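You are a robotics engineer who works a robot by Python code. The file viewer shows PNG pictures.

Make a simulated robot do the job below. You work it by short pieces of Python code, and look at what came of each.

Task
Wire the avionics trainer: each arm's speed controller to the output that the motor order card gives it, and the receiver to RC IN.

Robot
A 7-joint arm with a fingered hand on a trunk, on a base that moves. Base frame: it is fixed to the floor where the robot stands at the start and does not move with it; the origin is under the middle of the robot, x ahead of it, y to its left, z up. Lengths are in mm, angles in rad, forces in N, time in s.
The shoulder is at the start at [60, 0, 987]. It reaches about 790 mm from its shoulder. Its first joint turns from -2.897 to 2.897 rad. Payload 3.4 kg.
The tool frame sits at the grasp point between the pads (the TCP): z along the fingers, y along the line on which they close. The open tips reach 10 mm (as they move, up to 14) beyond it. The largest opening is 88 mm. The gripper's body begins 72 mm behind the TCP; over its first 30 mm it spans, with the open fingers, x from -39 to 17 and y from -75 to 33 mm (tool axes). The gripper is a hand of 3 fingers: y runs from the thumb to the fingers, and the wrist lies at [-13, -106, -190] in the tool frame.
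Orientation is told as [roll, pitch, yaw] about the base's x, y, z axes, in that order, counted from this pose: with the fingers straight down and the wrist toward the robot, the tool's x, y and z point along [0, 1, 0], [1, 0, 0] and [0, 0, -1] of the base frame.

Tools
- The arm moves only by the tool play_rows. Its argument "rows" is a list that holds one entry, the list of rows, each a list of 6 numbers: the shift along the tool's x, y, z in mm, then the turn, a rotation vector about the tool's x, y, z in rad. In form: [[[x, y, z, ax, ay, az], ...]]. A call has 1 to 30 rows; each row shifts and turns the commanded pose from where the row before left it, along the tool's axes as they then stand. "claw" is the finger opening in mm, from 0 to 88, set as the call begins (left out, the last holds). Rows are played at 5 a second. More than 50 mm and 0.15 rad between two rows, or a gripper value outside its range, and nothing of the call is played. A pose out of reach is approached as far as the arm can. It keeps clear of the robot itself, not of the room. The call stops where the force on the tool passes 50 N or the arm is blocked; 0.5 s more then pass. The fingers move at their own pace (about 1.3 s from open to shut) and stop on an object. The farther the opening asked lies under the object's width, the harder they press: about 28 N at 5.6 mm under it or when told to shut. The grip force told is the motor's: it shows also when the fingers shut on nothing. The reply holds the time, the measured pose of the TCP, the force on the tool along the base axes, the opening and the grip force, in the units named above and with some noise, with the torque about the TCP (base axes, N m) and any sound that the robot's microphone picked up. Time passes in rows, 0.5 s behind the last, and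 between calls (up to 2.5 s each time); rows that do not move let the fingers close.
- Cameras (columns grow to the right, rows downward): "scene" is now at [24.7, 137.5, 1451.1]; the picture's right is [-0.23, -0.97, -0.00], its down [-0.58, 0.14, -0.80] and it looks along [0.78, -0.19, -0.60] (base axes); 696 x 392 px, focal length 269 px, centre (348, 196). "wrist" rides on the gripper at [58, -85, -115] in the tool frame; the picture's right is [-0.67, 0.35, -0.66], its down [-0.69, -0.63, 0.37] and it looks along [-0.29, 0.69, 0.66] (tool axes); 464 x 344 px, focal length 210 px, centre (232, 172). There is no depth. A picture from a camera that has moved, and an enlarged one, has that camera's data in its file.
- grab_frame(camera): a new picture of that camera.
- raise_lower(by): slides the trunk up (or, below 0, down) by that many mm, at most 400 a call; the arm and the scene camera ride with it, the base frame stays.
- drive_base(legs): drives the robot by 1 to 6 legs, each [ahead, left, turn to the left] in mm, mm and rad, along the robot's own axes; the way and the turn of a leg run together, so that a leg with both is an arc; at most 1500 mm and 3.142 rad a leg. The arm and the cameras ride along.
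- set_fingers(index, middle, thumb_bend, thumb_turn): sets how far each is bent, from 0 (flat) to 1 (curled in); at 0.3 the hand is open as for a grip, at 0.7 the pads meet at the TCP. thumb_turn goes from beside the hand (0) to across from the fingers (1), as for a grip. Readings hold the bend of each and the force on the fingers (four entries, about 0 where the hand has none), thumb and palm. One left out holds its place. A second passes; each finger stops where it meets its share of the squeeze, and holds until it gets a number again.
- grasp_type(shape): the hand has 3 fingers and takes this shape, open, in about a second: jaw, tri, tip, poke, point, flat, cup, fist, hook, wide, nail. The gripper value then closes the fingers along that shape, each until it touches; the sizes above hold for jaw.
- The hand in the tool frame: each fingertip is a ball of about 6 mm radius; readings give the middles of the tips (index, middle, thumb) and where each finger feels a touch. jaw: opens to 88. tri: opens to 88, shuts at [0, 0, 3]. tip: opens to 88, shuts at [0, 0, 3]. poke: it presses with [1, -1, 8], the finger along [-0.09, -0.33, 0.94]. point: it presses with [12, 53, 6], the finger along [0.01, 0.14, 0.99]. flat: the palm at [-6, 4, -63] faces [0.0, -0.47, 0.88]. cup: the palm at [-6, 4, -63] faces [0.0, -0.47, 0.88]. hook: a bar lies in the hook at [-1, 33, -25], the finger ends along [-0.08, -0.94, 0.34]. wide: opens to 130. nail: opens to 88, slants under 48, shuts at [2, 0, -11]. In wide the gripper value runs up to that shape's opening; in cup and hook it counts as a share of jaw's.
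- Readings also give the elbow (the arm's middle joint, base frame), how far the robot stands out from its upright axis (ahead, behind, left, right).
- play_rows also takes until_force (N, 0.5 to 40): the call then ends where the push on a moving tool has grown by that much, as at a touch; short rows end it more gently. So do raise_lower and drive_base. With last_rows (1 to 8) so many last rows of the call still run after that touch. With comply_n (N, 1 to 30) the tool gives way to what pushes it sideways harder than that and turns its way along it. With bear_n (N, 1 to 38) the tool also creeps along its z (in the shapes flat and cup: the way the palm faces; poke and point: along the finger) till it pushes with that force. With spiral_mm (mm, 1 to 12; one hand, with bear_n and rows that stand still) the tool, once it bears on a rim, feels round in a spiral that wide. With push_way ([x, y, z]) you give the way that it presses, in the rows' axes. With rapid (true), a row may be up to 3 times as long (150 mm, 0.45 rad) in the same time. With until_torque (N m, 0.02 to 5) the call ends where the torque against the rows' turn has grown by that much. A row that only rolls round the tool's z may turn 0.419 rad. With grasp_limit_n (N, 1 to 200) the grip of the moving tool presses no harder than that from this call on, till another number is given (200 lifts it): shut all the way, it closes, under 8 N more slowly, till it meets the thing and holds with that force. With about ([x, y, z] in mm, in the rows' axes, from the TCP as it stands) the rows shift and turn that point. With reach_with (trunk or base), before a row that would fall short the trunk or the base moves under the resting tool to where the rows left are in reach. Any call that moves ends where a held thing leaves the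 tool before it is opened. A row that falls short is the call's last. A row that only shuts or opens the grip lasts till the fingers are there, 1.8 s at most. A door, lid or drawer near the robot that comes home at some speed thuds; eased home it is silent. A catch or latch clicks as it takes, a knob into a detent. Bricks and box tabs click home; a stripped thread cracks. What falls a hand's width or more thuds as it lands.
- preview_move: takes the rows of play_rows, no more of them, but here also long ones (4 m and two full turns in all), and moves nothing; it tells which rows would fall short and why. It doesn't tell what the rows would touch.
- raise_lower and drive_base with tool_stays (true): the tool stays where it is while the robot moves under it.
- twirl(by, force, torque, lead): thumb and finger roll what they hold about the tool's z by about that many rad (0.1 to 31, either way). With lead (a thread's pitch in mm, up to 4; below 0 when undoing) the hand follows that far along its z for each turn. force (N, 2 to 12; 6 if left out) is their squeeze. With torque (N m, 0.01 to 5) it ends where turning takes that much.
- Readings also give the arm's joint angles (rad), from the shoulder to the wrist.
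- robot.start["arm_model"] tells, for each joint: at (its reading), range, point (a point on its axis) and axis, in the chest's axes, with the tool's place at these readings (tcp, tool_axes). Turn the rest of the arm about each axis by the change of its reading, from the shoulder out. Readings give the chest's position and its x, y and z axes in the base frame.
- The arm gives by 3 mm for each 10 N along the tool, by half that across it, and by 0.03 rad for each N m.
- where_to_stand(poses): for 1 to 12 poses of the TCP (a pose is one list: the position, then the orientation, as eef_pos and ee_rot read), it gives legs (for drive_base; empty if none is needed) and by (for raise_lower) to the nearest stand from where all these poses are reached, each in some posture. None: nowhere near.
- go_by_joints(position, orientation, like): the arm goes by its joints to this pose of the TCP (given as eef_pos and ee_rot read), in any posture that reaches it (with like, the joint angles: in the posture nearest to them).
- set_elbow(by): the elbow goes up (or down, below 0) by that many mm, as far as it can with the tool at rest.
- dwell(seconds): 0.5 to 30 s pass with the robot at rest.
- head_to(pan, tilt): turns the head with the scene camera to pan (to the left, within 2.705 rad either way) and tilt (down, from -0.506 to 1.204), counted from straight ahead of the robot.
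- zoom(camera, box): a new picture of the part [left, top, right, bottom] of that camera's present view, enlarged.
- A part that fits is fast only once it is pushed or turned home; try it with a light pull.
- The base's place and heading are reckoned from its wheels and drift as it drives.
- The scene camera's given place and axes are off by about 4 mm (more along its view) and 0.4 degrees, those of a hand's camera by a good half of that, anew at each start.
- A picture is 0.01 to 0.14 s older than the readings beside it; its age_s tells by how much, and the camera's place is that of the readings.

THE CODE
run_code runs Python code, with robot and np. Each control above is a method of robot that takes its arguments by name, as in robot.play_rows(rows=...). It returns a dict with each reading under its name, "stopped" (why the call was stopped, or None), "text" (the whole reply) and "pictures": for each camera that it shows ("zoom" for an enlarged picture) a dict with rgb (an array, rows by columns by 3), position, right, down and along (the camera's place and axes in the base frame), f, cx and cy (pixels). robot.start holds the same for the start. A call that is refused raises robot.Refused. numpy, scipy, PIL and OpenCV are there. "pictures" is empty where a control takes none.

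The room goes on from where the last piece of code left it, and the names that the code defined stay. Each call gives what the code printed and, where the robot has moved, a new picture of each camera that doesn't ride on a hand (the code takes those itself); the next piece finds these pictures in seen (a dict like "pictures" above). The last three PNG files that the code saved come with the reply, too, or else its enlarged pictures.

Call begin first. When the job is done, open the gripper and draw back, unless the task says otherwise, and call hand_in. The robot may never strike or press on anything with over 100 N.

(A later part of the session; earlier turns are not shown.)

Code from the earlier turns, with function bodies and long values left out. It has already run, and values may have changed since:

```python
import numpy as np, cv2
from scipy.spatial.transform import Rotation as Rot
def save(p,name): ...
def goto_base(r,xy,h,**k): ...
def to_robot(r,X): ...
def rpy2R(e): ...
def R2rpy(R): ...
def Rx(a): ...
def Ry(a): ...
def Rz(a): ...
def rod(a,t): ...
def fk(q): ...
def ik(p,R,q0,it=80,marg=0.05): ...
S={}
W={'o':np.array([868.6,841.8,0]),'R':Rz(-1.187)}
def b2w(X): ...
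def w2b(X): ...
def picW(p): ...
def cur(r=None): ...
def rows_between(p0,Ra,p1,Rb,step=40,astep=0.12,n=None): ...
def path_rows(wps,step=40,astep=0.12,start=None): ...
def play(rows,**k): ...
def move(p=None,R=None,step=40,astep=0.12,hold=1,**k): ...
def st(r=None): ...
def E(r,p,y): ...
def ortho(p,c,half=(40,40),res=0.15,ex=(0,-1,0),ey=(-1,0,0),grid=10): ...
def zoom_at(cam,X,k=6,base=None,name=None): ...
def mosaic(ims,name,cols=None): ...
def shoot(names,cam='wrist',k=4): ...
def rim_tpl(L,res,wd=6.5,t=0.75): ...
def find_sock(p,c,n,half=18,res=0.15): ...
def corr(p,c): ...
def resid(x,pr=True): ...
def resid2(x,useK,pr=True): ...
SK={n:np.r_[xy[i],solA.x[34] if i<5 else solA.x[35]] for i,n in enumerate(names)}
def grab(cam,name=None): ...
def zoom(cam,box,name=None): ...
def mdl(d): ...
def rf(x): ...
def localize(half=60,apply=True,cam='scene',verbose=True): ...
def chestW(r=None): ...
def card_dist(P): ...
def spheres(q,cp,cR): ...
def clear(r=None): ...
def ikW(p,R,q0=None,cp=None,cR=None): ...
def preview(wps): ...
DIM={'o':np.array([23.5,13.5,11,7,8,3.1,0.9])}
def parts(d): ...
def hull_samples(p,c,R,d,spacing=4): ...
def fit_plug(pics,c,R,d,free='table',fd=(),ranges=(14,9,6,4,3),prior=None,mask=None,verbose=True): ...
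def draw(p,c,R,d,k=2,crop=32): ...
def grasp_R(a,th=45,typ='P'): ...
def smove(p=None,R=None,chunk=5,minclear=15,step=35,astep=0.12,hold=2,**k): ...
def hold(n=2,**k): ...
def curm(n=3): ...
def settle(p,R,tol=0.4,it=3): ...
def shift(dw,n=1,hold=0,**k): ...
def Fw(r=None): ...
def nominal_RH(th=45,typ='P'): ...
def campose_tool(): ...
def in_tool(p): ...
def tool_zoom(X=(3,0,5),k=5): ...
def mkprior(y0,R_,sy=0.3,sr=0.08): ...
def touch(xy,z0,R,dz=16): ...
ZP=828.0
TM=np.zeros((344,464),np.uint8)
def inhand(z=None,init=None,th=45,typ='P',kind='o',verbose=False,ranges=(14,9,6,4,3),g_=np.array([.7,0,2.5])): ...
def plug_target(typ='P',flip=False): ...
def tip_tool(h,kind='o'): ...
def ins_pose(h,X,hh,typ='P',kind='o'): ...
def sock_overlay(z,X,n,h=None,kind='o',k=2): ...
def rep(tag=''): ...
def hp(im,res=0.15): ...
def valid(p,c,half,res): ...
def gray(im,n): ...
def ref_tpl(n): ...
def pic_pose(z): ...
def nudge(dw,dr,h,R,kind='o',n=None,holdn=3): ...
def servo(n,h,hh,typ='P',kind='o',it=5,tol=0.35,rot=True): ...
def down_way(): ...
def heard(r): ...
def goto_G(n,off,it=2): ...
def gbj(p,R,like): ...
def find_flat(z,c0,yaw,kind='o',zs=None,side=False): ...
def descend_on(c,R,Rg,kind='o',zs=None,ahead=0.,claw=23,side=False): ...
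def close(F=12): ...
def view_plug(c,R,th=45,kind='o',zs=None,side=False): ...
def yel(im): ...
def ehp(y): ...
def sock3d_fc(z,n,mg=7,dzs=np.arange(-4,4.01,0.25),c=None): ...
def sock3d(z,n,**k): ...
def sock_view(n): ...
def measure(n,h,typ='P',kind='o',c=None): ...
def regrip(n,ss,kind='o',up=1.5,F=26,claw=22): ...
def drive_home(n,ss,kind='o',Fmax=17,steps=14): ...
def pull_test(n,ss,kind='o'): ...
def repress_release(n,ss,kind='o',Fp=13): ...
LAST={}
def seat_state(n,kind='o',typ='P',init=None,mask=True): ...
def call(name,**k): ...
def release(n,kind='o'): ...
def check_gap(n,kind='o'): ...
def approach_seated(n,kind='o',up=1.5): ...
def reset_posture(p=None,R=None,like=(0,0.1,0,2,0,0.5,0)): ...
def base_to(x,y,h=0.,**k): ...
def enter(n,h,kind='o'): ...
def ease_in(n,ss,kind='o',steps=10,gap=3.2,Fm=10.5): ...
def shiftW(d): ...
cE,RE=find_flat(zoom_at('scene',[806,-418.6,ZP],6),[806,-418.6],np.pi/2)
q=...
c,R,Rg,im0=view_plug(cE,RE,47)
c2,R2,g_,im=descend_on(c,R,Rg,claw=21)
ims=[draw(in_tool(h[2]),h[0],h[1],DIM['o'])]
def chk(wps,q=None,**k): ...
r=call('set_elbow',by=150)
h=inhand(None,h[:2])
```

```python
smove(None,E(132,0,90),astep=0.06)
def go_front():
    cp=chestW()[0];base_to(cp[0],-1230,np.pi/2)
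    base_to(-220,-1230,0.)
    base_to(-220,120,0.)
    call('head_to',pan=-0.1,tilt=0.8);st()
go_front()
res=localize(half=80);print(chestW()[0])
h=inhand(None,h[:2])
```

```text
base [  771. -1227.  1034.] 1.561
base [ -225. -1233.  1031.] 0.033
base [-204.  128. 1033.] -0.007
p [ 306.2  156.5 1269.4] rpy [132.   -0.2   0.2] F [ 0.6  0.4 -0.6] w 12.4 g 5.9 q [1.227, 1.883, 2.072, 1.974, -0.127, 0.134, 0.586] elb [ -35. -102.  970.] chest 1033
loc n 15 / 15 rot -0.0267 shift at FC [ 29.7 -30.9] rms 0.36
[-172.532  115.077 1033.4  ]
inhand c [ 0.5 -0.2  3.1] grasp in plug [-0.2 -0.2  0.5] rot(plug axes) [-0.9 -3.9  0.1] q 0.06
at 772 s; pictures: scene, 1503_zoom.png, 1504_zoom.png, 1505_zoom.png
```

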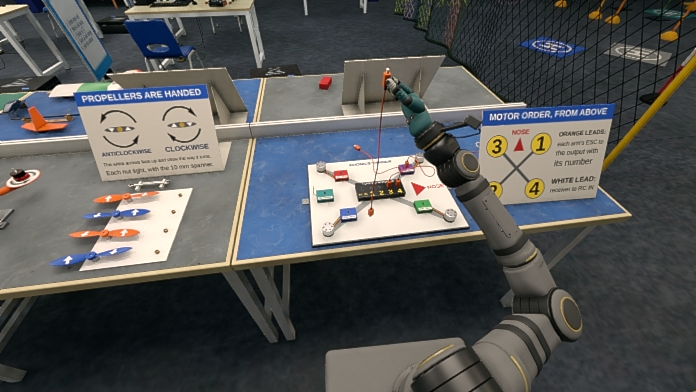

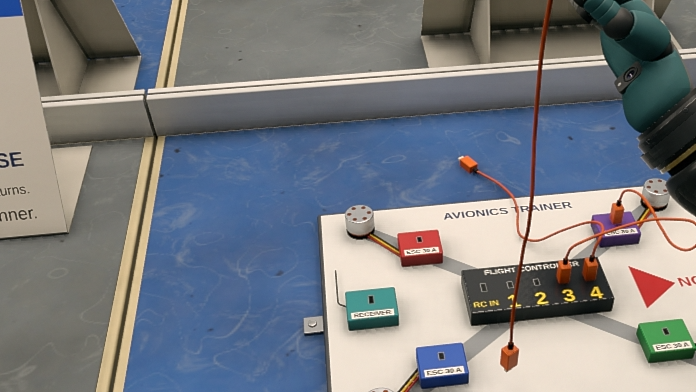

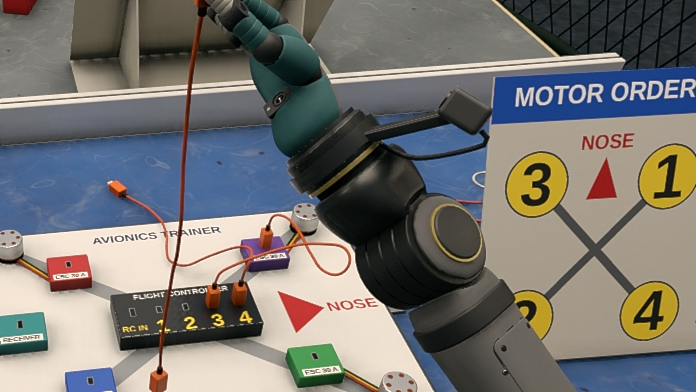

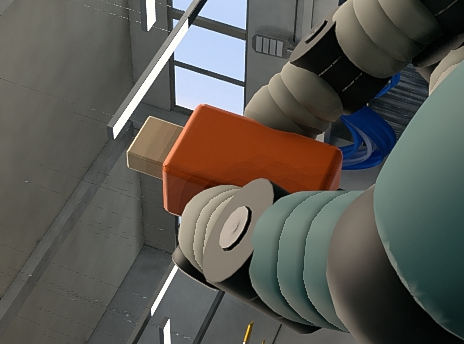

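```python
def arm_low(r=None):
    r=r or S['r'];s=spheres(r['joint angles'],*chestW(r))[2:16];m=s[:,0]+s[:,3]>275
    return (s[m,2]-s[m,3]).min() if m.any() else 2000
_smove=smove
def smove(p=None,R=None,chunk=5,minclear=15,step=35,astep=0.12,hold=2,lowlim=885,**k):
    p0,Ra=cur();p=p0 if p is None else np.array(p,float);R=Ra if R is None else R
    rows=rows_between(p0,Ra,p,R,step,astep);n=len(rows);rv=Rot.from_matrix(Ra.T@R).as_rotvec();i=0
    while i<n:
        j=min(n,i+chunk);q=S['r']['joint angles'];mc=999
        for t in range(i+1,j+1):
            q,ok=ikW(p0+(p-p0)*t/n,Ra@Rot.from_rotvec(rv*t/n).as_matrix(),q);s=spheres(q,*chestW());mc=min(mc,(card_dist(s[:,:3])-s[:,3]).min())
        if mc<minclear and mc<clear()[0]: raise RuntimeError('card clearance %d'%mc)
        lo=arm_low()
        if (mc<70 or b2w(S['r']['elbow'])[2]<1020) and chunk>2: j=min(n,i+2)
        r=play(rows[i:j]+([[0.]*6]*hold if j==n else []),**k);i=j
        if r['stopped']: raise RuntimeError('stopped')
        if arm_low()<lowlim and arm_low()<lo-1: raise RuntimeError('arm low %d'%arm_low())
    return r
r=call('raise_lower',by=45)
smove([340,250,1315],E(125,0,0),step=20);st()
base_to(60,130);localize();st();print(arm_low(),clear())
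smove([770,250,1290],E(115,0,0),step=15);st();call('dwell',seconds=1.5)
ims=[zoom('scene',[230,60,450,230])['rgb']]
smove([765,248,1205],E(100,0,0),step=15,astep=0.08);st()
ims.append(zoom('scene',[230,60,450,230])['rgb'])
mosaic(ims,'m.png')
```

```text
p [ 340.4  251.9 1315.5] rpy [125.    0.1  -0.3] F [ 0.1  0.3 -0.2] w 12.4 g 6.3 q [1.023, 1.707, 2.012, 2.007, -0.141, -0.103, 0.552] elb [  41.  -99. 1056.] chest 1078
base [  62.  130. 1079.] 0.003
loc n 14 / 16 rot -0.0018 shift at FC [-1.2 -0.6] rms 0.24
p [ 569.6  286.3 1314.5] rpy [125.    0.1   1.7] F [-0.8 -0.5 -0.7] w 12.4 g 5.7 q [1.026, 1.707, 2.012, 2.009, -0.141, -0.101, 0.552] elb [ 284.  -73. 1059.] chest 1079
983.073045739053 (179, 7)
p [ 771.4  250.3 1290.9] rpy [115.    0.1   0.1] F [-0.4 -0.2 -0.2] w 12.3 g 5.8 q [0.45, 1.513, 2.016, 0.724, -0.182, 0.602, 0.37] elb [ 368.   44. 1110.] chest 1079
p [ 764.9  246.2 1205.1] rpy [100.2   0.1   0. ] F [ 0.2 -0.4 -0.7] w 12.3 g 5.6 q [0.579, 1.576, 1.908, 0.874, -0.328, 0.649, 0.344] elb [ 359.   13. 1089.] chest 1080
at 795 s; pictures: scene, m.png
```

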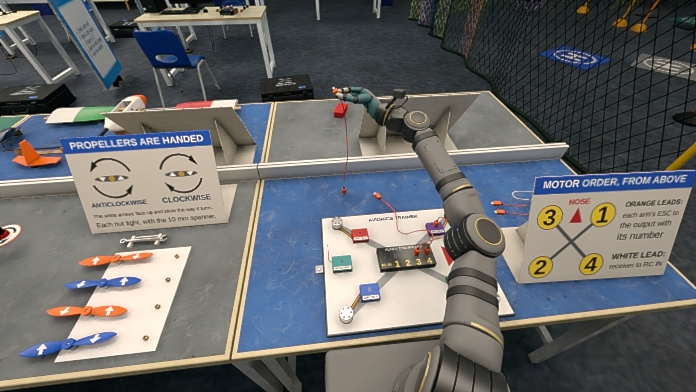

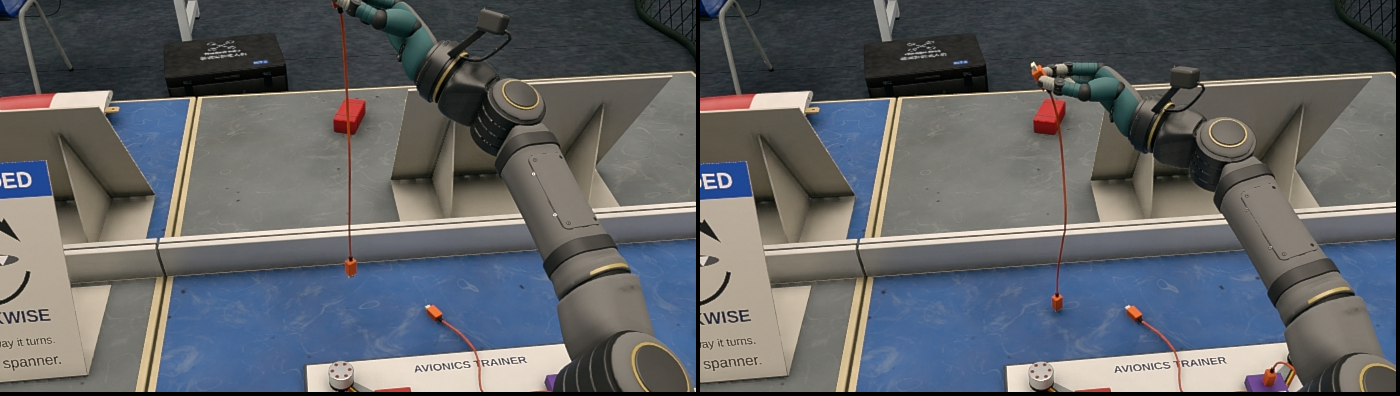

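```python
smove([685,205,1170],E(75,0,0),step=15,astep=0.08)
smove([595,165,1110],E(40,0,0),step=15,astep=0.08);st()
r=call('set_elbow',by=200);st()
h=inhand(None,h[:2])
r=call('raise_lower',by=-80,tool_stays=True)
base_to(35,20,tool_stays=True);st()
smove([525,120,1035],E(0,0,0),step=15,astep=0.08);st()
localize()
smove([480,90,960],E(-45,0,1.4),step=15,astep=0.08);st()
h=inhand(None,h[:2])
mosaic([draw(in_tool(h[2]),h[0],h[1],DIM['o']),grab('wrist')['rgb']],'m.png')
```

```text
p [ 594.9  165.4 1111. ] rpy [39.7 -0.2  0.4] F [0.5 0.6 0.3] w 12.3 g 6.5 q [1.374, 0.984, 1.71, 1.763, -0.637, 0.712, 0.515] elb [ 197.  -76. 1232.] chest 1079
p [ 594.5  165.5 1111.2] rpy [39.9 -0.4  0.4] F [0.9 0.3 0.7] w 12.3 g 5.9 q [1.189, 0.325, 1.082, 1.763, 0.642, 0.714, -0.372] elb [ 185.   50. 1323.] chest 1078
inhand c [ 0.8 -0.1  3.5] grasp in plug [-0.6 -0.1  0.8] rot(plug axes) [ -0.4 -11.3   0.9] q 0.04
base [  33.   21. 1001.] -0.0
p [ 597.7  165.  1111.6] rpy [39.9 -0.2  0. ] F [ 0.4 -0.4  0.2] w 12.3 g 6.1 q [0.768, 0.3, 0.981, 1.497, 0.354, 0.717, 0.152] elb [ 184.  -24. 1245.] chest 1001
p [ 524.9  119.7 1033.9] rpy [-0.2 -0.1  0.1] F [-0.8 -0.2 -0.1] w 12.3 g 6.2 q [0.702, -0.061, 0.93, 1.84, -0.15, 0.716, 0.321] elb [ 118.   40. 1261.] chest 1002
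loc n 14 / 15 rot 0.0009 shift at FC [-0.4  0.9] rms 0.15
p [478.3  91.6 960.3] rpy [-44.9  -0.2   1.1] F [ 0.1 -0.3  0.5] w 12.3 g 5.7 q [0.463, 0.243, 1.147, 2.079, -1.326, 1.241, 1.047] elb [ 174.   15. 1252.] chest 1001
inhand c [ 1.1 -0.   4.1] grasp in plug [-1.1 -0.1  1.3] rot(plug axes) [ -1.4 -17.8   0.6] q 0.04
at 817 s; pictures: scene, m.png
```

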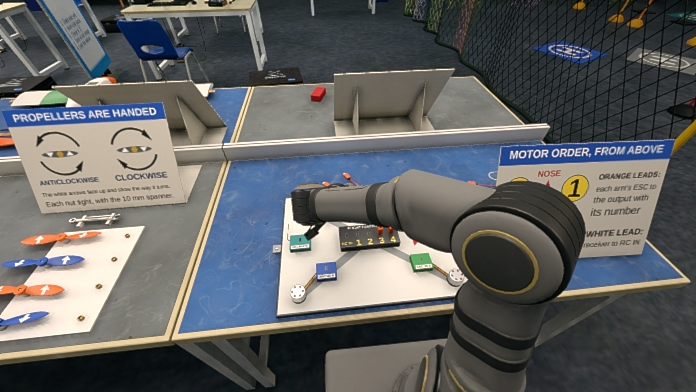

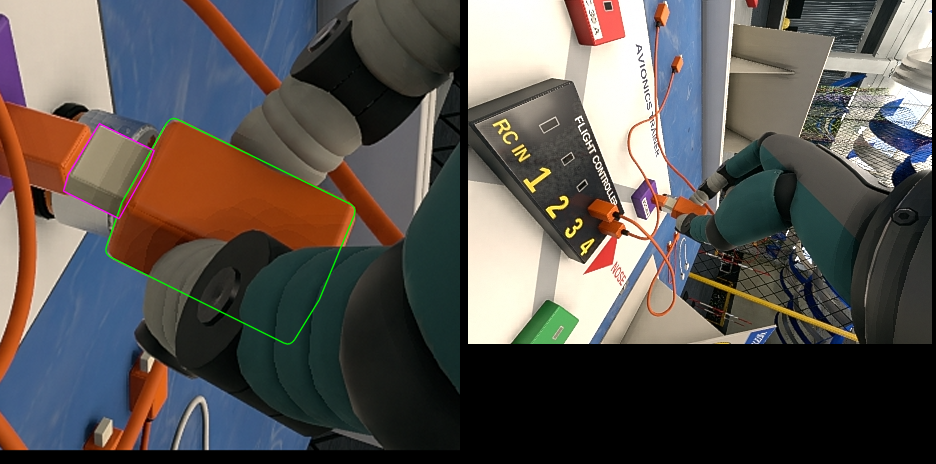

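```python
def pitch_of(h,th=45): return np.degrees(Rot.from_matrix(nominal_RH(th).T@h[1]).as_rotvec())[1]
def inhand(z=None,init=None,th=45,typ='P',kind='o',verbose=False,ranges=(14,9,6,4,3),g_=np.array([0,0,2.5])):
    z=z or tool_zoom();RN=nominal_RH(th,typ)
    c0,R_=init if init is not None else (np.array([0,0,2.5]),RN)
    p0=Rot.from_matrix(RN.T@R_).as_rotvec()[1];RN2=RN@Ry(p0)
    c,R,d,q=fit_plug([in_tool(z)],c0,R_,DIM[kind],'free',ranges=ranges,prior=lambda c,R:np.r_[(c[1]-g_[1])/0.3,Rot.from_matrix(RN2.T@R).as_rotvec()/[.02,.08,.025],(c-c0)/4],mask=[TM],verbose=verbose)
    print('inhand c',c.round(1),'grasp in plug',(R.T@(g_-c)).round(1),'rot(plug axes)',np.degrees(Rot.from_matrix(RN.T@R).as_rotvec()).round(1),'q',round(q,2),'g',S['r']['grasp_force'])
    return c,R,z
Rn=E(-45,0,1.35)
tipW=np.array([566,175.5,845.])
smove(tipW+[0,-6,60]-Rn@tip_tool(h),Rn,step=20);h=inhand(None,h[:2])
smove(tipW+[0,-2,12]-Rn@tip_tool(h),Rn,step=12);h=inhand(None,h[:2])
z=zoom_at('wrist',SK['red']+[-9,-8,0],3);X,s=sock3d(z,'red');p,R=pic_pose(z);e=p+R@tip_tool(h)-X;print(e,s,X-SK['red'])
mosaic([sock_overlay(z,X,'red',h,k=1.5),ortho(z,X,(35,35),0.15)],'m.png')
```

```text
inhand c [1.  0.  4.2] grasp in plug [-1.7  0.   1. ] rot(plug axes) [ -0.6 -17.4   0.5] q 0.04 g 5.9
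inhand c [0.8 0.3 4.6] grasp in plug [-1.7  0.3  1.4] rot(plug axes) [ -0.6 -17.4   0.7] q 0.07 g 5.8
[ -4.405 -29.376   7.716] 0.9873468279838562 [ 0.519 -0.645 -0.047]
at 821 s; pictures: scene, m.png
```

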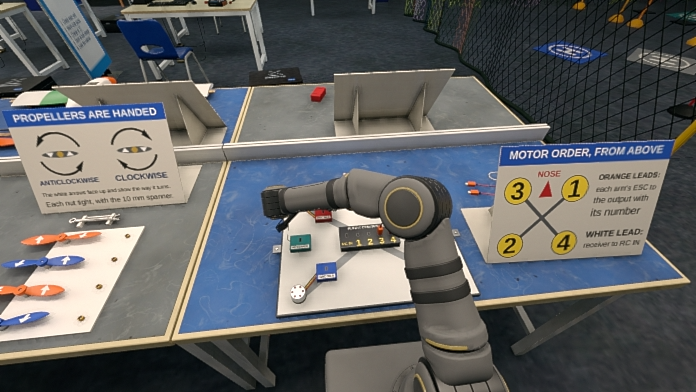

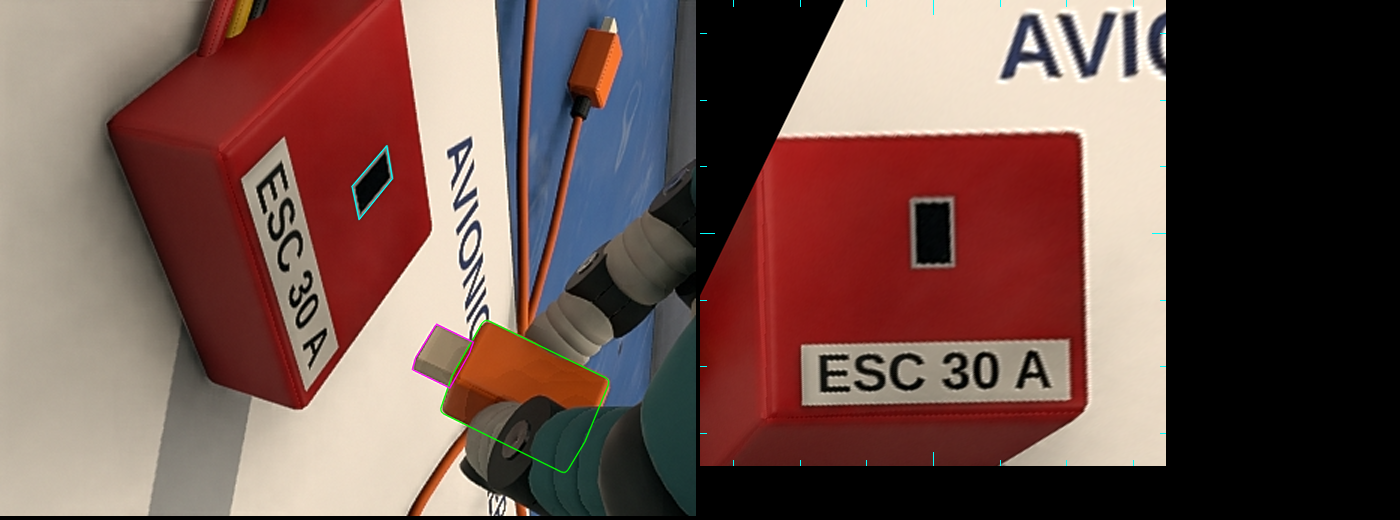

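```python
shift([0,0,-12.5],n=4,hold=2)
ims=[]
for i in range(7):
    r=shift([0,4 if i==0 else 2,0],n=2,hold=2);print(W['R'].T@np.array(r['mean force']))
    h=inhand(None,(h[0],h[1]@Ry(0.05 if i>0 else 0)),ranges=(18,12,8,5,3));ims.append(draw(in_tool(h[2]),h[0],h[1],DIM['o']))
    if pitch_of(h)>3 or abs((W['R'].T@np.array(r['mean force']))[1])>5:break
shift([0,-4,0],hold=1);shift([0,-2,30],n=3,hold=2)
h=inhand(None,h[:2]);ims.append(draw(in_tool(h[2]),h[0],h[1],DIM['o']))
mosaic([ims[1]]+ims[-2:],'m.png')
```

```text
[-0.206 -0.346 -0.16 ]
inhand c [0.5 0.3 4.5] grasp in plug [-1.5  0.3  1.4] rot(plug axes) [ -0.5 -13.3  -0.5] q 0.03 g 5.9
[-0.313 -0.365 -0.36 ]
inhand c [0.4 0.3 4.4] grasp in plug [-1.4  0.2  1.4] rot(plug axes) [ -0.7 -11.1  -0.6] q 0.04 g 5.5
[-0.033 -0.673  0.26 ]
inhand c [-0.3  0.3  4.2] grasp in plug [-0.9  0.2  1.5] rot(plug axes) [-0.9 -3.6  0.3] q 0.04 g 6.0
[-0.205 -1.417 -0.39 ]
inhand c [-0.7  0.2  4. ] grasp in plug [-0.6  0.2  1.6] rot(plug axes) [-0.9  2.   0.6] q 0.06 g 5.7
[-0.241 -0.975 -0.31 ]
inhand c [-1.   0.3  4.1] grasp in plug [-0.7  0.3  1.7] rot(plug axes) [-0.6  7.2  1. ] q 0.06 g 5.7
inhand c [ 0.1 -0.   3.9] grasp in plug [-0.9 -0.   1. ] rot(plug axes) [-0.9 -7.7  2.2] q 0.06 g 5.7
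at 828 s; pictures: scene, m.png
```

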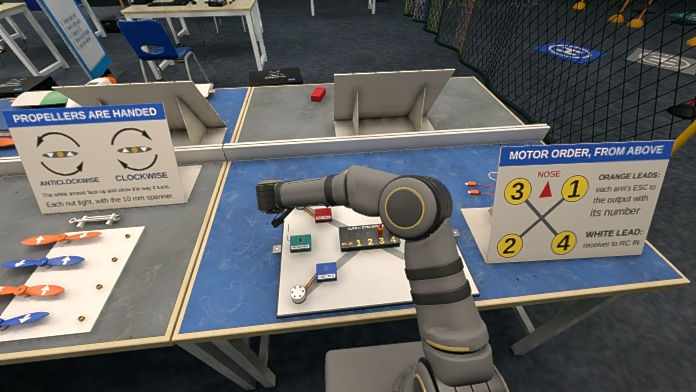

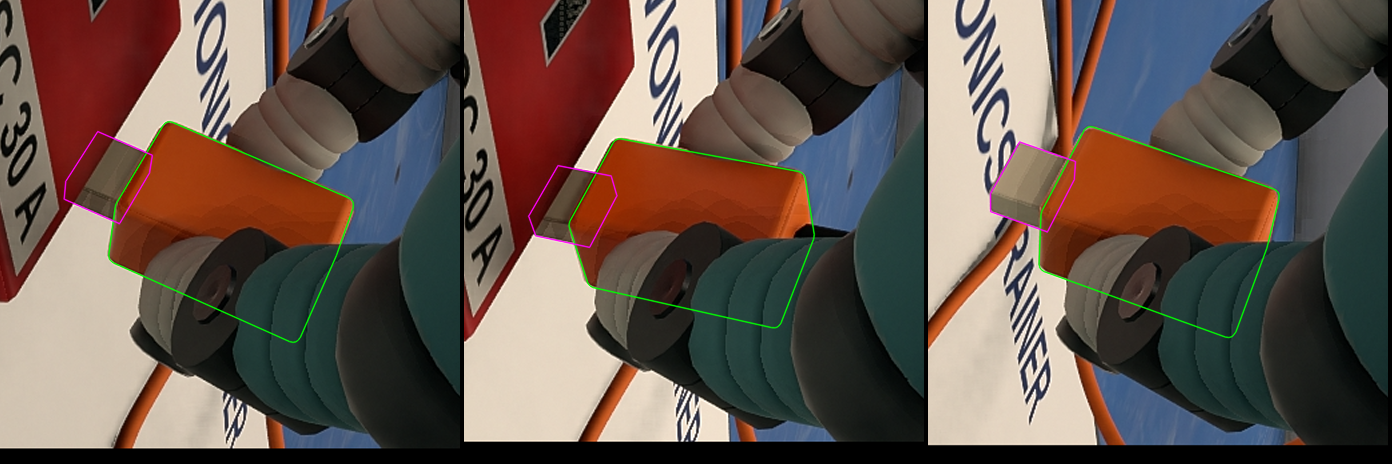

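```python
def ins_pose(h,X,hh,typ='P',kind='o',lmax=54):
    R=plug_target(typ)@h[1].T;lam=np.degrees(np.arccos(-R[2,2]))
    if lam>lmax: R=Rot.from_rotvec(R[:,1]*np.radians(lam-lmax)).as_matrix()@R;print('lean limited',round(lam,1),'->',np.degrees(np.arccos(-R[2,2])).round(1))
    return np.array(X)+[0,0,hh]-R@tip_tool(h,kind),R
smove([520,125,925],Rn,step=20)
P,R=ins_pose(h,SK['2'],32);smove(P+[0,8,0],R,step=15,astep=0.06);h=inhand(None,h[:2])
P,R=ins_pose(h,SK['2'],14);smove(P,R,step=10,astep=0.06);h=inhand(None,h[:2])
e,z,X=servo('2',h,9,it=2,rot=False)
h=inhand(None,h[:2],ranges=(9,6,4,3))
mosaic([sock_overlay(z,X,'2',h,k=1.5),draw(in_tool(h[2]),h[0],h[1],DIM['o'])],'m.png');save(grab('wrist'),'w.png');st()
```

```text
inhand c [ 0.1 -0.   3.9] grasp in plug [-0.9  0.   1.1] rot(plug axes) [-0.8 -8.6  2.4] q 0.08 g 6.5
inhand c [ 0.1 -0.   3.9] grasp in plug [-0.9 -0.   1.1] rot(plug axes) [-1.5 -8.3  2.5] q 0.09 g 6.4
  e [-0.63  1.47 14.18] rot [-0.4  0.2  0.5] s 0.97 sock-map [-0.6  0.3  1. ]
  e [0.95 0.4  8.73] rot [-0.3  0.2  0.5] s 0.96 sock-map [ 0.4  0.8 -0.5]
inhand c [ 0.1 -0.   3.9] grasp in plug [-0.9 -0.   1. ] rot(plug axes) [-1.6 -8.5  2.4] q 0.1 g 6.1
p [479.9  86.5 883.5] rpy [-53.4  -2.4   0.7] F [ 1.3 -1.  -0.2] w 12.6 g 6.1 q [0.168, 0.574, 0.908, 2.117, -1.646, 1.48, 1.326] elb [ 255.   24. 1207.] chest 1001
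at 834 s; pictures: scene, m.png, w.png
```

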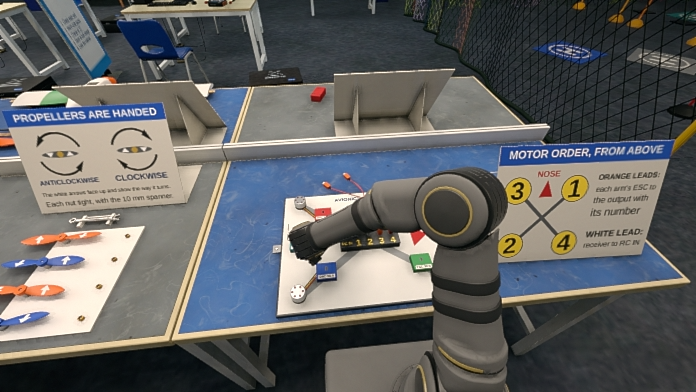

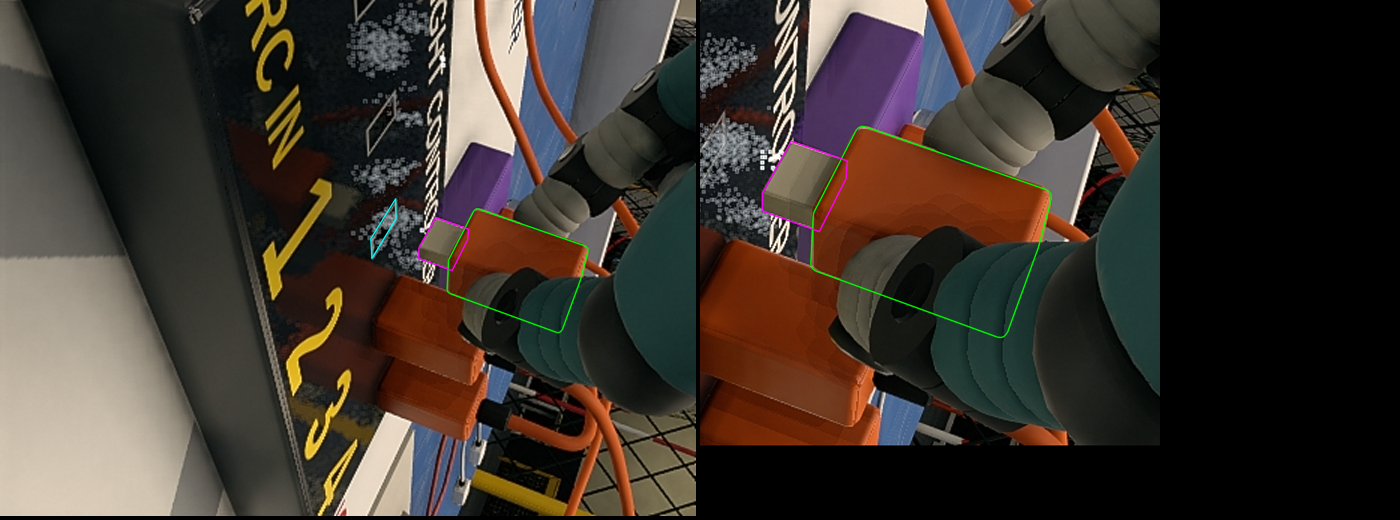

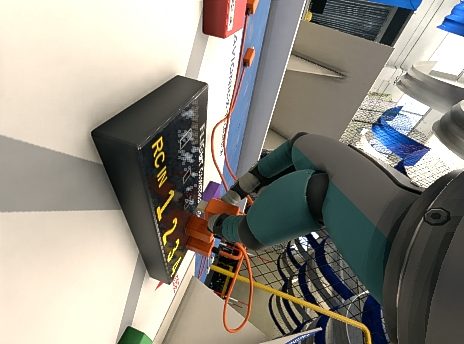

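```python
def enter(n,h,kind='o'):
    e,z,X=servo(n,h,2.0,kind=kind,it=5,rot=False)
    r=shift([0,0,-6],n=6,until_force=2.2);r=hold(3)
    LAST.pop(n,None);ss=seat_state(n,kind,init=h[:2]);return ss,h
ss,h=enter('2',h);im0=ss['im']
ss,ims=ease_in('2',ss,steps=6,Fm=8)
mosaic([im0,ims[-1],ss['z']['rgb']],'m.png');st()
```

```text
e [0.97 0.51 8.7 ] rot [-0.2  0.1  0.7] s 0.96 sock-map [ 0.4  0.8 -0.5]
  e [ 0.1  -0.39  2.28] rot [-0.1  0.1  0.6] s 0.95 sock-map [-0.1  0.4  0. ]
  e [ 0.05 -0.21  2.42] rot [-0.1  0.1  0.6] s 0.95 sock-map [-0.   0.3  0. ]
STOPPED play_rows stopped in row 6: the force on the tool changed by as much as was aske
  gap 7.6 c-X [-0.5  1.4 19.3] tilt [-5.3 -0.7 -0.2] G-X [-0.3  1.4 19.7] s 0.94 q 0.04 F [0.3 0.6 2.3] g 12.9 []
  gap 7.7 c-X [-0.3  0.9 19.3] tilt [-3.7  0.2 -0.4] G-X [ 0.2  0.5 19.4] s 0.93 q 0.02 F [-0.2  1.   3.8] g 12.5 []
  gap 7.7 c-X [-0.9  1.  19.4] tilt [-4.2 -1.5 -0.6] G-X [ 0.4  0.2 19.2] s 0.92 q 0.04 F [-0.   0.9  3.8] g 13.3 []
  gap 7.7 c-X [-0.8  0.8 19.4] tilt [-3.6 -0.9 -0.2] G-X [ 0.6 -0.2 18.7] s 0.93 q 0.04 F [-0.4  1.4  6.4] g 12.8 []
  gap 7.7 c-X [-0.7  0.5 19.3] tilt [-2.7 -0.6 -0.4] G-X [ 0.9 -0.5 18.5] s 0.94 q 0.04 F [-0.6  1.4  6.9] g 12.2 []
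  gap 7.6 c-X [-0.3 -0.4 19.3] tilt [0.2 0.4 0.1] G-X [ 0.6 -0.6 18.3] s 0.94 q 0.04 F [-0.7  2.6  9.3] g 12.8 []
p [478.8  83.  873.6] rpy [-53.6  -2.6   0.7] F [-0.6  2.   8.8] w 11.3 g 12.8 q [0.155, 0.6, 0.883, 2.124, -1.67, 1.48, 1.356] elb [ 260.   23. 1203.] chest 1001
at 842 s; pictures: scene, m.png
```

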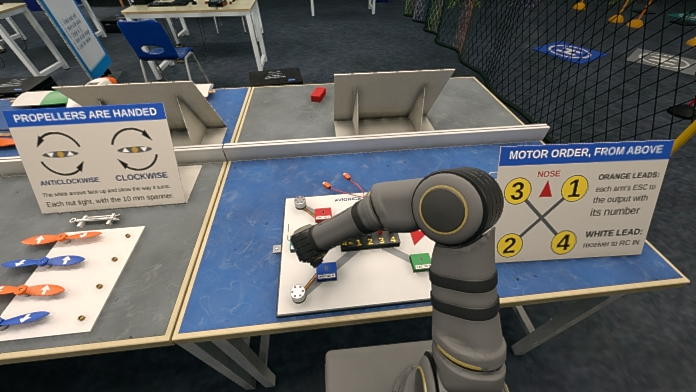

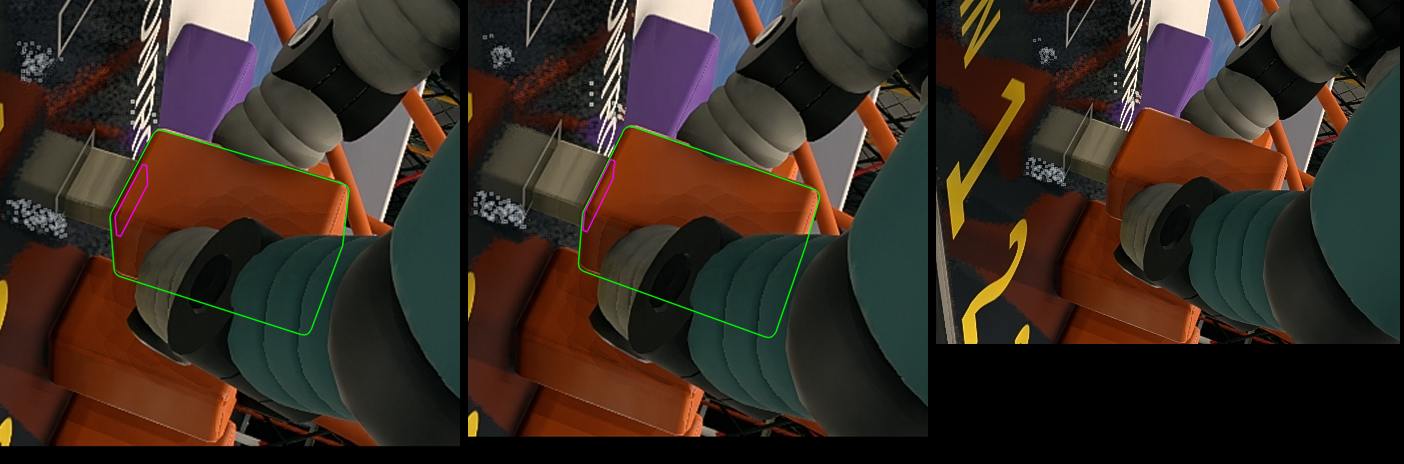

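```python
def contact_off(n,ss,kind='o'):
    z=ss['z'];X=ss['X'];p,Rt=pic_pose(z);d=DIM[kind].copy();Lt=d[0]/2+d[3];d[3]=.5;Rp=plug_target()
    c0,R_=p+Rt@ss['h'][0],Rt@ss['h'][1]
    c,R,_,q=fit_plug([z],c0,R_,d,'free',ranges=(8,5,3,3),mask=[TM],verbose=False,prior=lambda c,R:np.r_[((c+R[:,0]*Lt)[2]-X[2])/0.03,Rot.from_matrix(R@Rp.T).as_rotvec()/[.1,.04,.02]])
    e=c+R[:,0]*Lt-X;print('contact tip off',e.round(2),'tilt',np.degrees(Rot.from_matrix(R@Rp.T).as_rotvec()).round(1),'c in tool',(Rt.T@(c-p)).round(1),'q',round(q,3))
    return e,(Rt.T@(c-p),Rt.T@R)
e,hc=contact_off('2',ss)
z=ss['z'];o=ortho(z,ss['X'],(10,10),0.04,grid=2)
mosaic([o,cv2.resize(z['rgb'][60:230,60:260],None,fx=3,fy=3,interpolation=cv2.INTER_CUBIC)],'m.png');print(S['r']['fingertips'],S['r']['touch'])
```

```text
contact tip off [ 2.04 -3.75  0.  ] tilt [-0.7 -0.  -0.4] c in tool [-1.9  1.4  4.8] q 0.044
[[-0.2, 10.8, 2.6], [-7.5, -2.4, -48.3], [0.3, -10.2, 2.2]] [[0.4, 7.9, 2.8], None, [1.4, -6.1, 1.9]]
at 842 s; pictures: m.png
```

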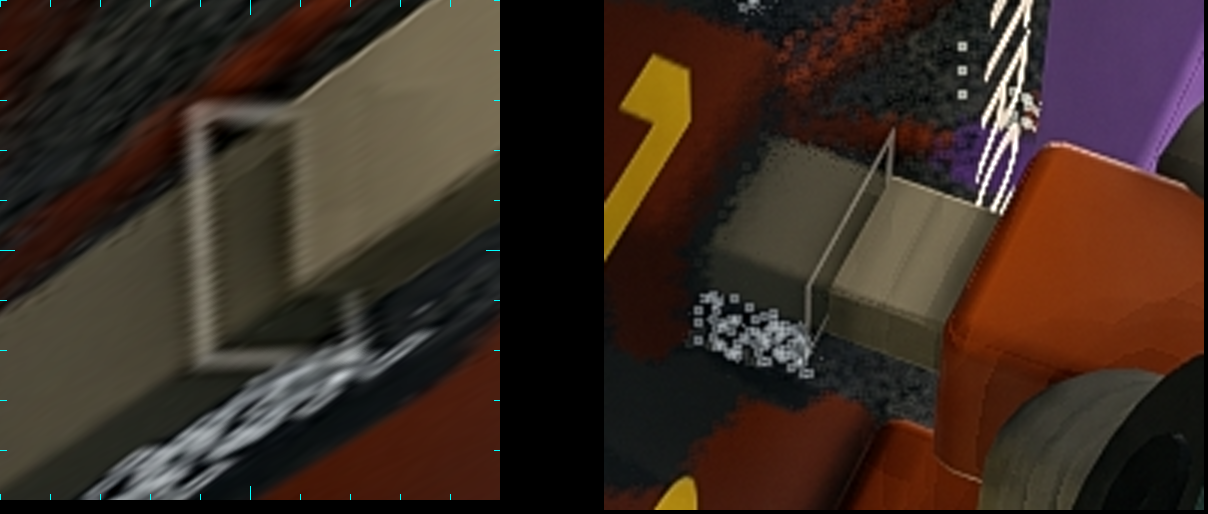

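```python
_ih=inhand
def inhand(z=None,init=None,**k):
    k.setdefault('g_',np.array([0,1.1,2.5]));return _ih(z,init,**k)
shift([0,0.5,7],n=4,hold=3)
h=inhand(None,hc,ranges=(9,6,4,3))
ss,h=enter('2',h);im0=ss['im']
o=ortho(ss['z'],ss['X'],(9,9),0.04,grid=2)
mosaic([im0,o],'m.png');st()
```

```text
inhand c [-2.   1.1  5.2] grasp in plug [-0.  -0.1  3.4] rot(plug axes) [-0.3 -8.3  0. ] q 0.05 g 5.7
  e [ 3.45 -5.34  2.94] rot [-0.2 -2.3 -0.4] s 0.95 sock-map [-0.4  1.1 -1. ]
  e [-0.21  0.13  1.33] rot [-0.2 -2.4 -0.5] s 0.93 sock-map [-0.1  0.3  0.5]
STOPPED play_rows stopped in row 4: the force on the tool changed by as much as was aske
  gap 5.8 c-X [-0.9 -0.2 17.4] tilt [-0.4 -1.8 -0.4] G-X [-2.4  3.3 18. ] s 0.92 q 0.04 F [1.  0.4 1.5] g 6.2 []
p [476.4  87.6 874.6] rpy [-53.6  -2.5   0.7] F [0.4 1.1 1. ] w 11.5 g 6.2 q [0.141, 0.599, 0.883, 2.124, -1.658, 1.489, 1.361] elb [ 261.   28. 1206.] chest 1001
at 848 s; pictures: scene, m.png
```

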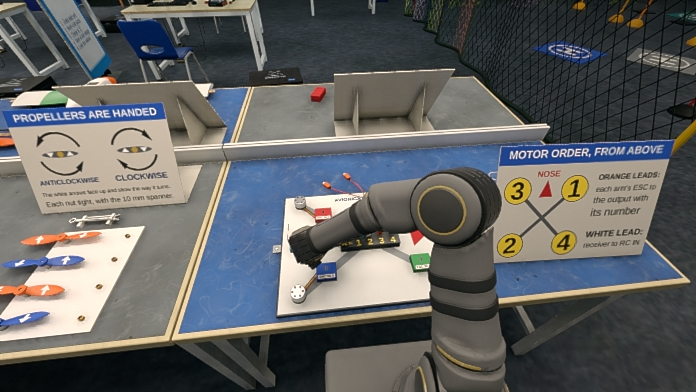

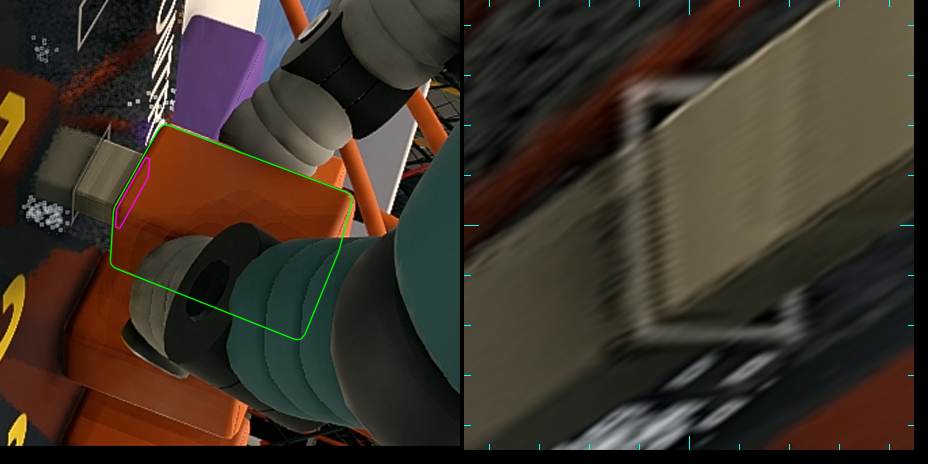

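```python
ss,ims=ease_in('2',ss,steps=12,gap=3.8)
mosaic([ims[len(ims)//2],ims[-1],ss['z']['rgb']],'m.png');st()
```

```text
gap 5.9 c-X [-0.8  0.3 17.6] tilt [-1.8 -1.8 -0.4] G-X [-1.9  3.3 18.1] s 0.93 q 0.03 F [-0.6  0.7  1.5] g 6.0 []
  gap 5.9 c-X [ 0.2  0.9 17.5] tilt [-4.   1.7  0.2] G-X [-1.2  3.3 17.7] s 0.93 q 0.04 F [0.1 0.6 2.7] g 12.7 []
  gap 5.6 c-X [-0.1  0.3 17.2] tilt [-2.  1. -0.] G-X [-1.4  2.6 17. ] s 0.93 q 0.03 F [0.8 1.1 4.9] g 12.9 []
  gap 5.5 c-X [-0.3  0.4 17.1] tilt [-2.3  0.2 -0.5] G-X [-1.5  2.2 16.8] s 0.93 q 0.03 F [0.8 1.2 6.6] g 13.0 []
  gap 4.5 c-X [-0.1  0.3 16.2] tilt [-1.5  0.8 -0.2] G-X [-1.1  1.9 15.9] s 0.91 q 0.03 F [0.5 0.9 6.8] g 12.5 []
  gap 4.1 c-X [-0.3  0.2 15.7] tilt [-1.4  0.1 -0.1] G-X [-1.4  2.  15.3] s 0.92 q 0.04 F [0.2 1.6 8.1] g 13.0 []
  gap 3.7 c-X [-0.5 -0.9 15.3] tilt [ 2.1 -0.3  0.1] G-X [-1.6  1.1 15.1] s 0.91 q 0.04 F [1.1 1.7 8.5] g 13.4 []
p [476.6  86.2 871.2] rpy [-53.6  -2.8   0.9] F [0.8 1.6 9.3] w 11.6 g 13.4 q [0.14, 0.606, 0.873, 2.128, -1.67, 1.484, 1.372] elb [ 266.   25. 1202.] chest 1001
at 855 s; pictures: scene, m.png
```

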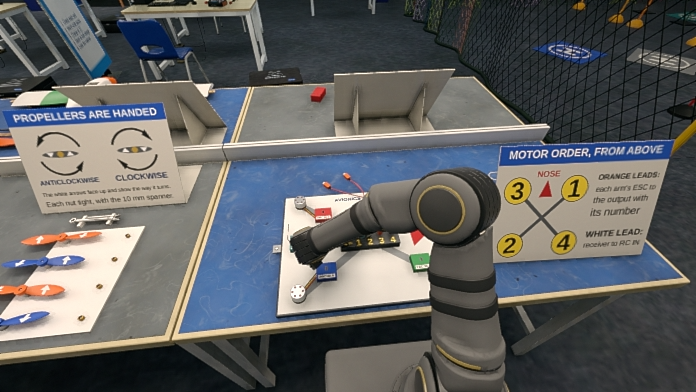

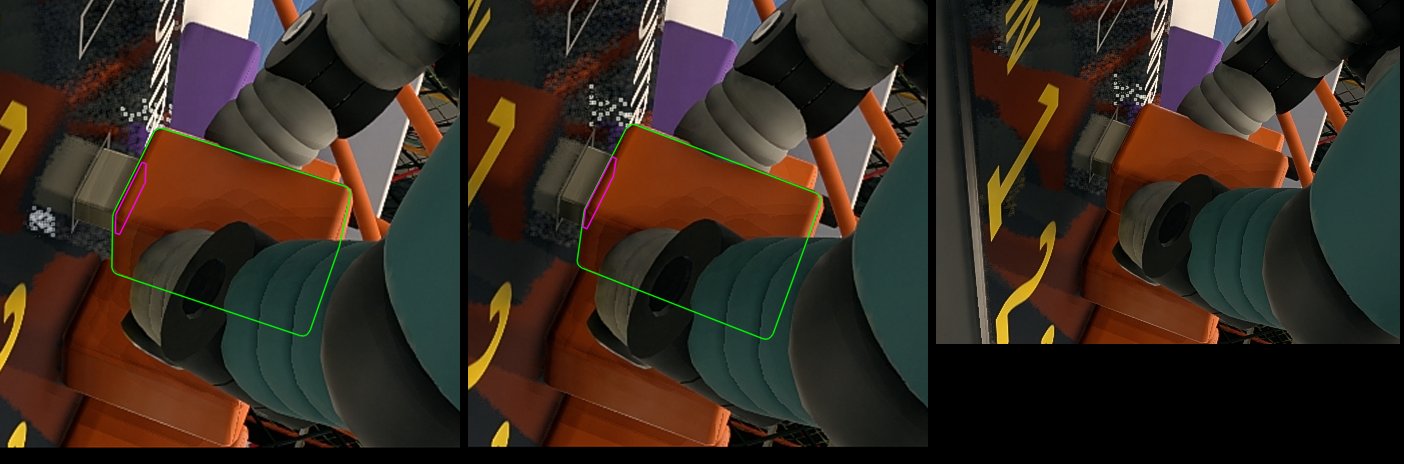

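```python
ss,im=regrip('2',ss)
ss,ims=drive_home('2',ss,steps=16)
z,im2=release('2')
p,Rt=cur();shift(-Rt[:,2]*45+[0,0,10],n=4,hold=1);shift([0,20,80],n=4,hold=2)
smove([640,230,1000],E(0,0,0));st();wH=grab('wrist')
mosaic([ims[-1],im2,wH['rgb']],'m.png');mosaic([ortho(wH,[730,170,ZP],(150,110),0.4,grid=20)],'o.png')
```

```text
regrip dG [1.2 0.  1.3]
  regrip dG [0.1 0.4 0.6]
  gap 3.5 c-X [-0.8 -1.8 15.1] tilt [ 5.1 -1.9  0.8] G-X [-0.4 -1.  16.2] s 0.96 q 0.04 F [-0.   0.3 -0.1] g 0.1 []
  gap 3.7 c-X [ 1.  -0.8 15.3] tilt [ 2.5  4.6 -0.5] G-X [-0.8 -0.6 16.2] s 0.96 q 0.04 F [-0.2 -0.1  0.1] g 26.4 []
  gap 3.7 c-X [ 1.1 -0.5 15.4] tilt [ 1.4  4.7 -0.4] G-X [-1.   0.1 15.7] s 0.96 q 0.03 F [ 0.3 -0.6  2. ] g 26.5 []
  gap 3.7 c-X [ 1.1  0.  15.4] tilt [-0.2  4.8 -0.4] G-X [-1.   0.6 15.4] s 0.96 q 0.04 F [ 0.9 -1.6  3.2] g 25.8 []
  gap 3.8 c-X [ 1.1  1.1 15.4] tilt [-3.7  4.5  0.2] G-X [-1.2  1.4 14.5] s 0.96 q 0.03 F [ 1.9 -1.2  7.1] g 26.3 []
  gap 2.5 c-X [ 1.1  0.4 14.1] tilt [-1.4  5.3  0.1] G-X [-1.4  0.8 13.1] s 0.95 q 0.04 F [ 3.3 -0.6  8.3] g 25.8 []
   >> ['heard: snap'] t 866.3
  gap 0.7 c-X [ 0.3  0.1 12.3] tilt [-1.2  2.4 -0.8] G-X [-2.4  0.4 11.8] s 0.95 q 0.04 F [ 4.2 -0.6  7.7] g 26.2 ['heard: snap']
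  gap 0.2 c-X [ 0.1  0.1 11.9] tilt [-1.2  1.7 -0.6] G-X [-2.5  0.1 10.8] s 0.95 q 0.03 F [ 3.7 -0.2 10.7] g 25.9 []
  gap 0.2 c-X [-0.   0.1 11.9] tilt [-1.4  0.9 -0.5] G-X [-2.6  0.7 10.6] s 0.95 q 0.03 F [ 3.4 -0.9 12.9] g 26.3 []
  gap 0.1 c-X [ 0.1 -0.1 11.7] tilt [-0.5  1.3 -0.5] G-X [-2.7  0.6 10.6] s 0.95 q 0.03 F [ 3.8 -0.2 13.6] g 26.4 []
  gap 0.0 c-X [-0.2 -0.1 11.7] tilt [-0.9  0.4 -0.2] G-X [-2.9  0.8  9.2] s 0.94 q 0.03 F [ 2.8 -1.5 17. ] g 26.0 []
  gap -0.0 c-X [-0.1 -0.2 11.6] tilt [-0.1  1.   0.1] G-X [-2.8  0.9  7.9] s 0.94 q 0.02 F [ 0.8  0.5 18.4] g 26.3 []
released gap 0.2 0.97 0.07
p [640.8 230.8 998.5] rpy [ 0.1  0.1 -0.2] F [ 0.9  0.5 -0.3] w 24.7 g 0.0 q [0.187, 0.817, 1.114, 1.155, -1.201, 1.112, 0.902] elb [ 299.   12. 1167.] chest 1002
at 883 s; pictures: scene, m.png, o.png
```

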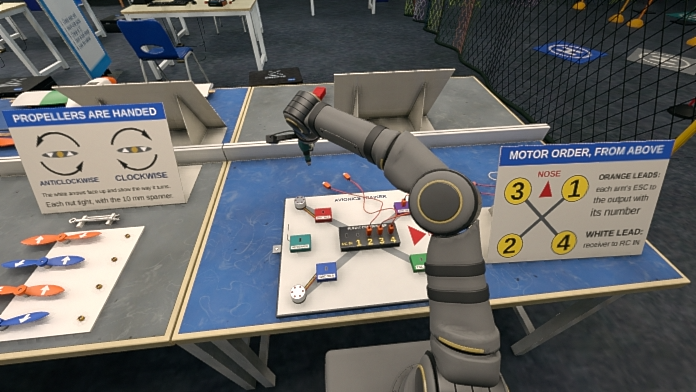

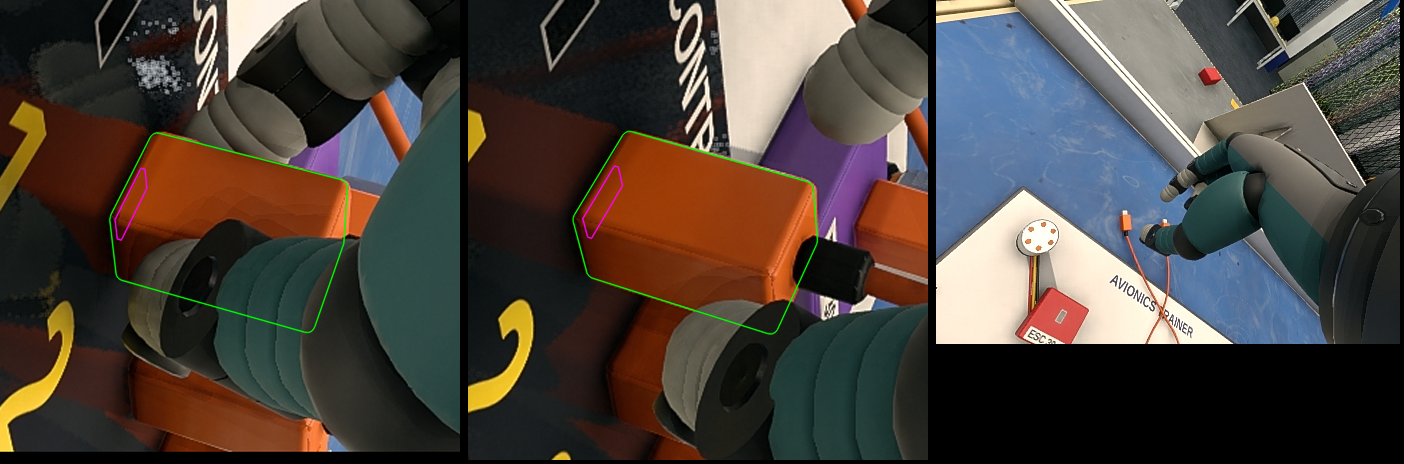

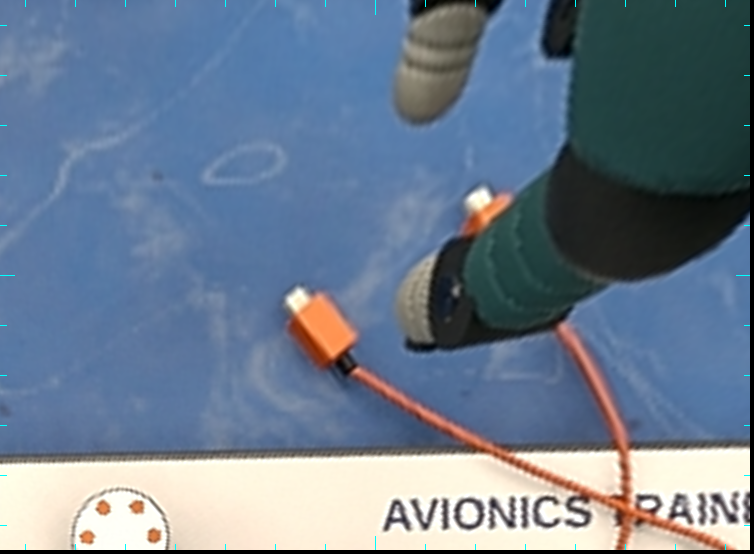

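```python
zW=zoom_at('wrist',[708,191,ZP],6,wH)
c,R=find_flat(zW,[708,191],np.radians(40));cs,Rs=find_flat(zW,[708,191],np.radians(40),side=True)
mosaic([draw(zW,c,R,DIM['o']),draw(zW,cs,Rs,DIM['o'])],'m.png')
```

```text
fit n 128 med 0.07 inl 1.0
plug [707.1 191.6 828. ] yaw 39.3
fit n 116 med 0.16 inl 0.72
plug [706.3 191.7 829. ] yaw 36.0
at 883 s; pictures: m.png
```

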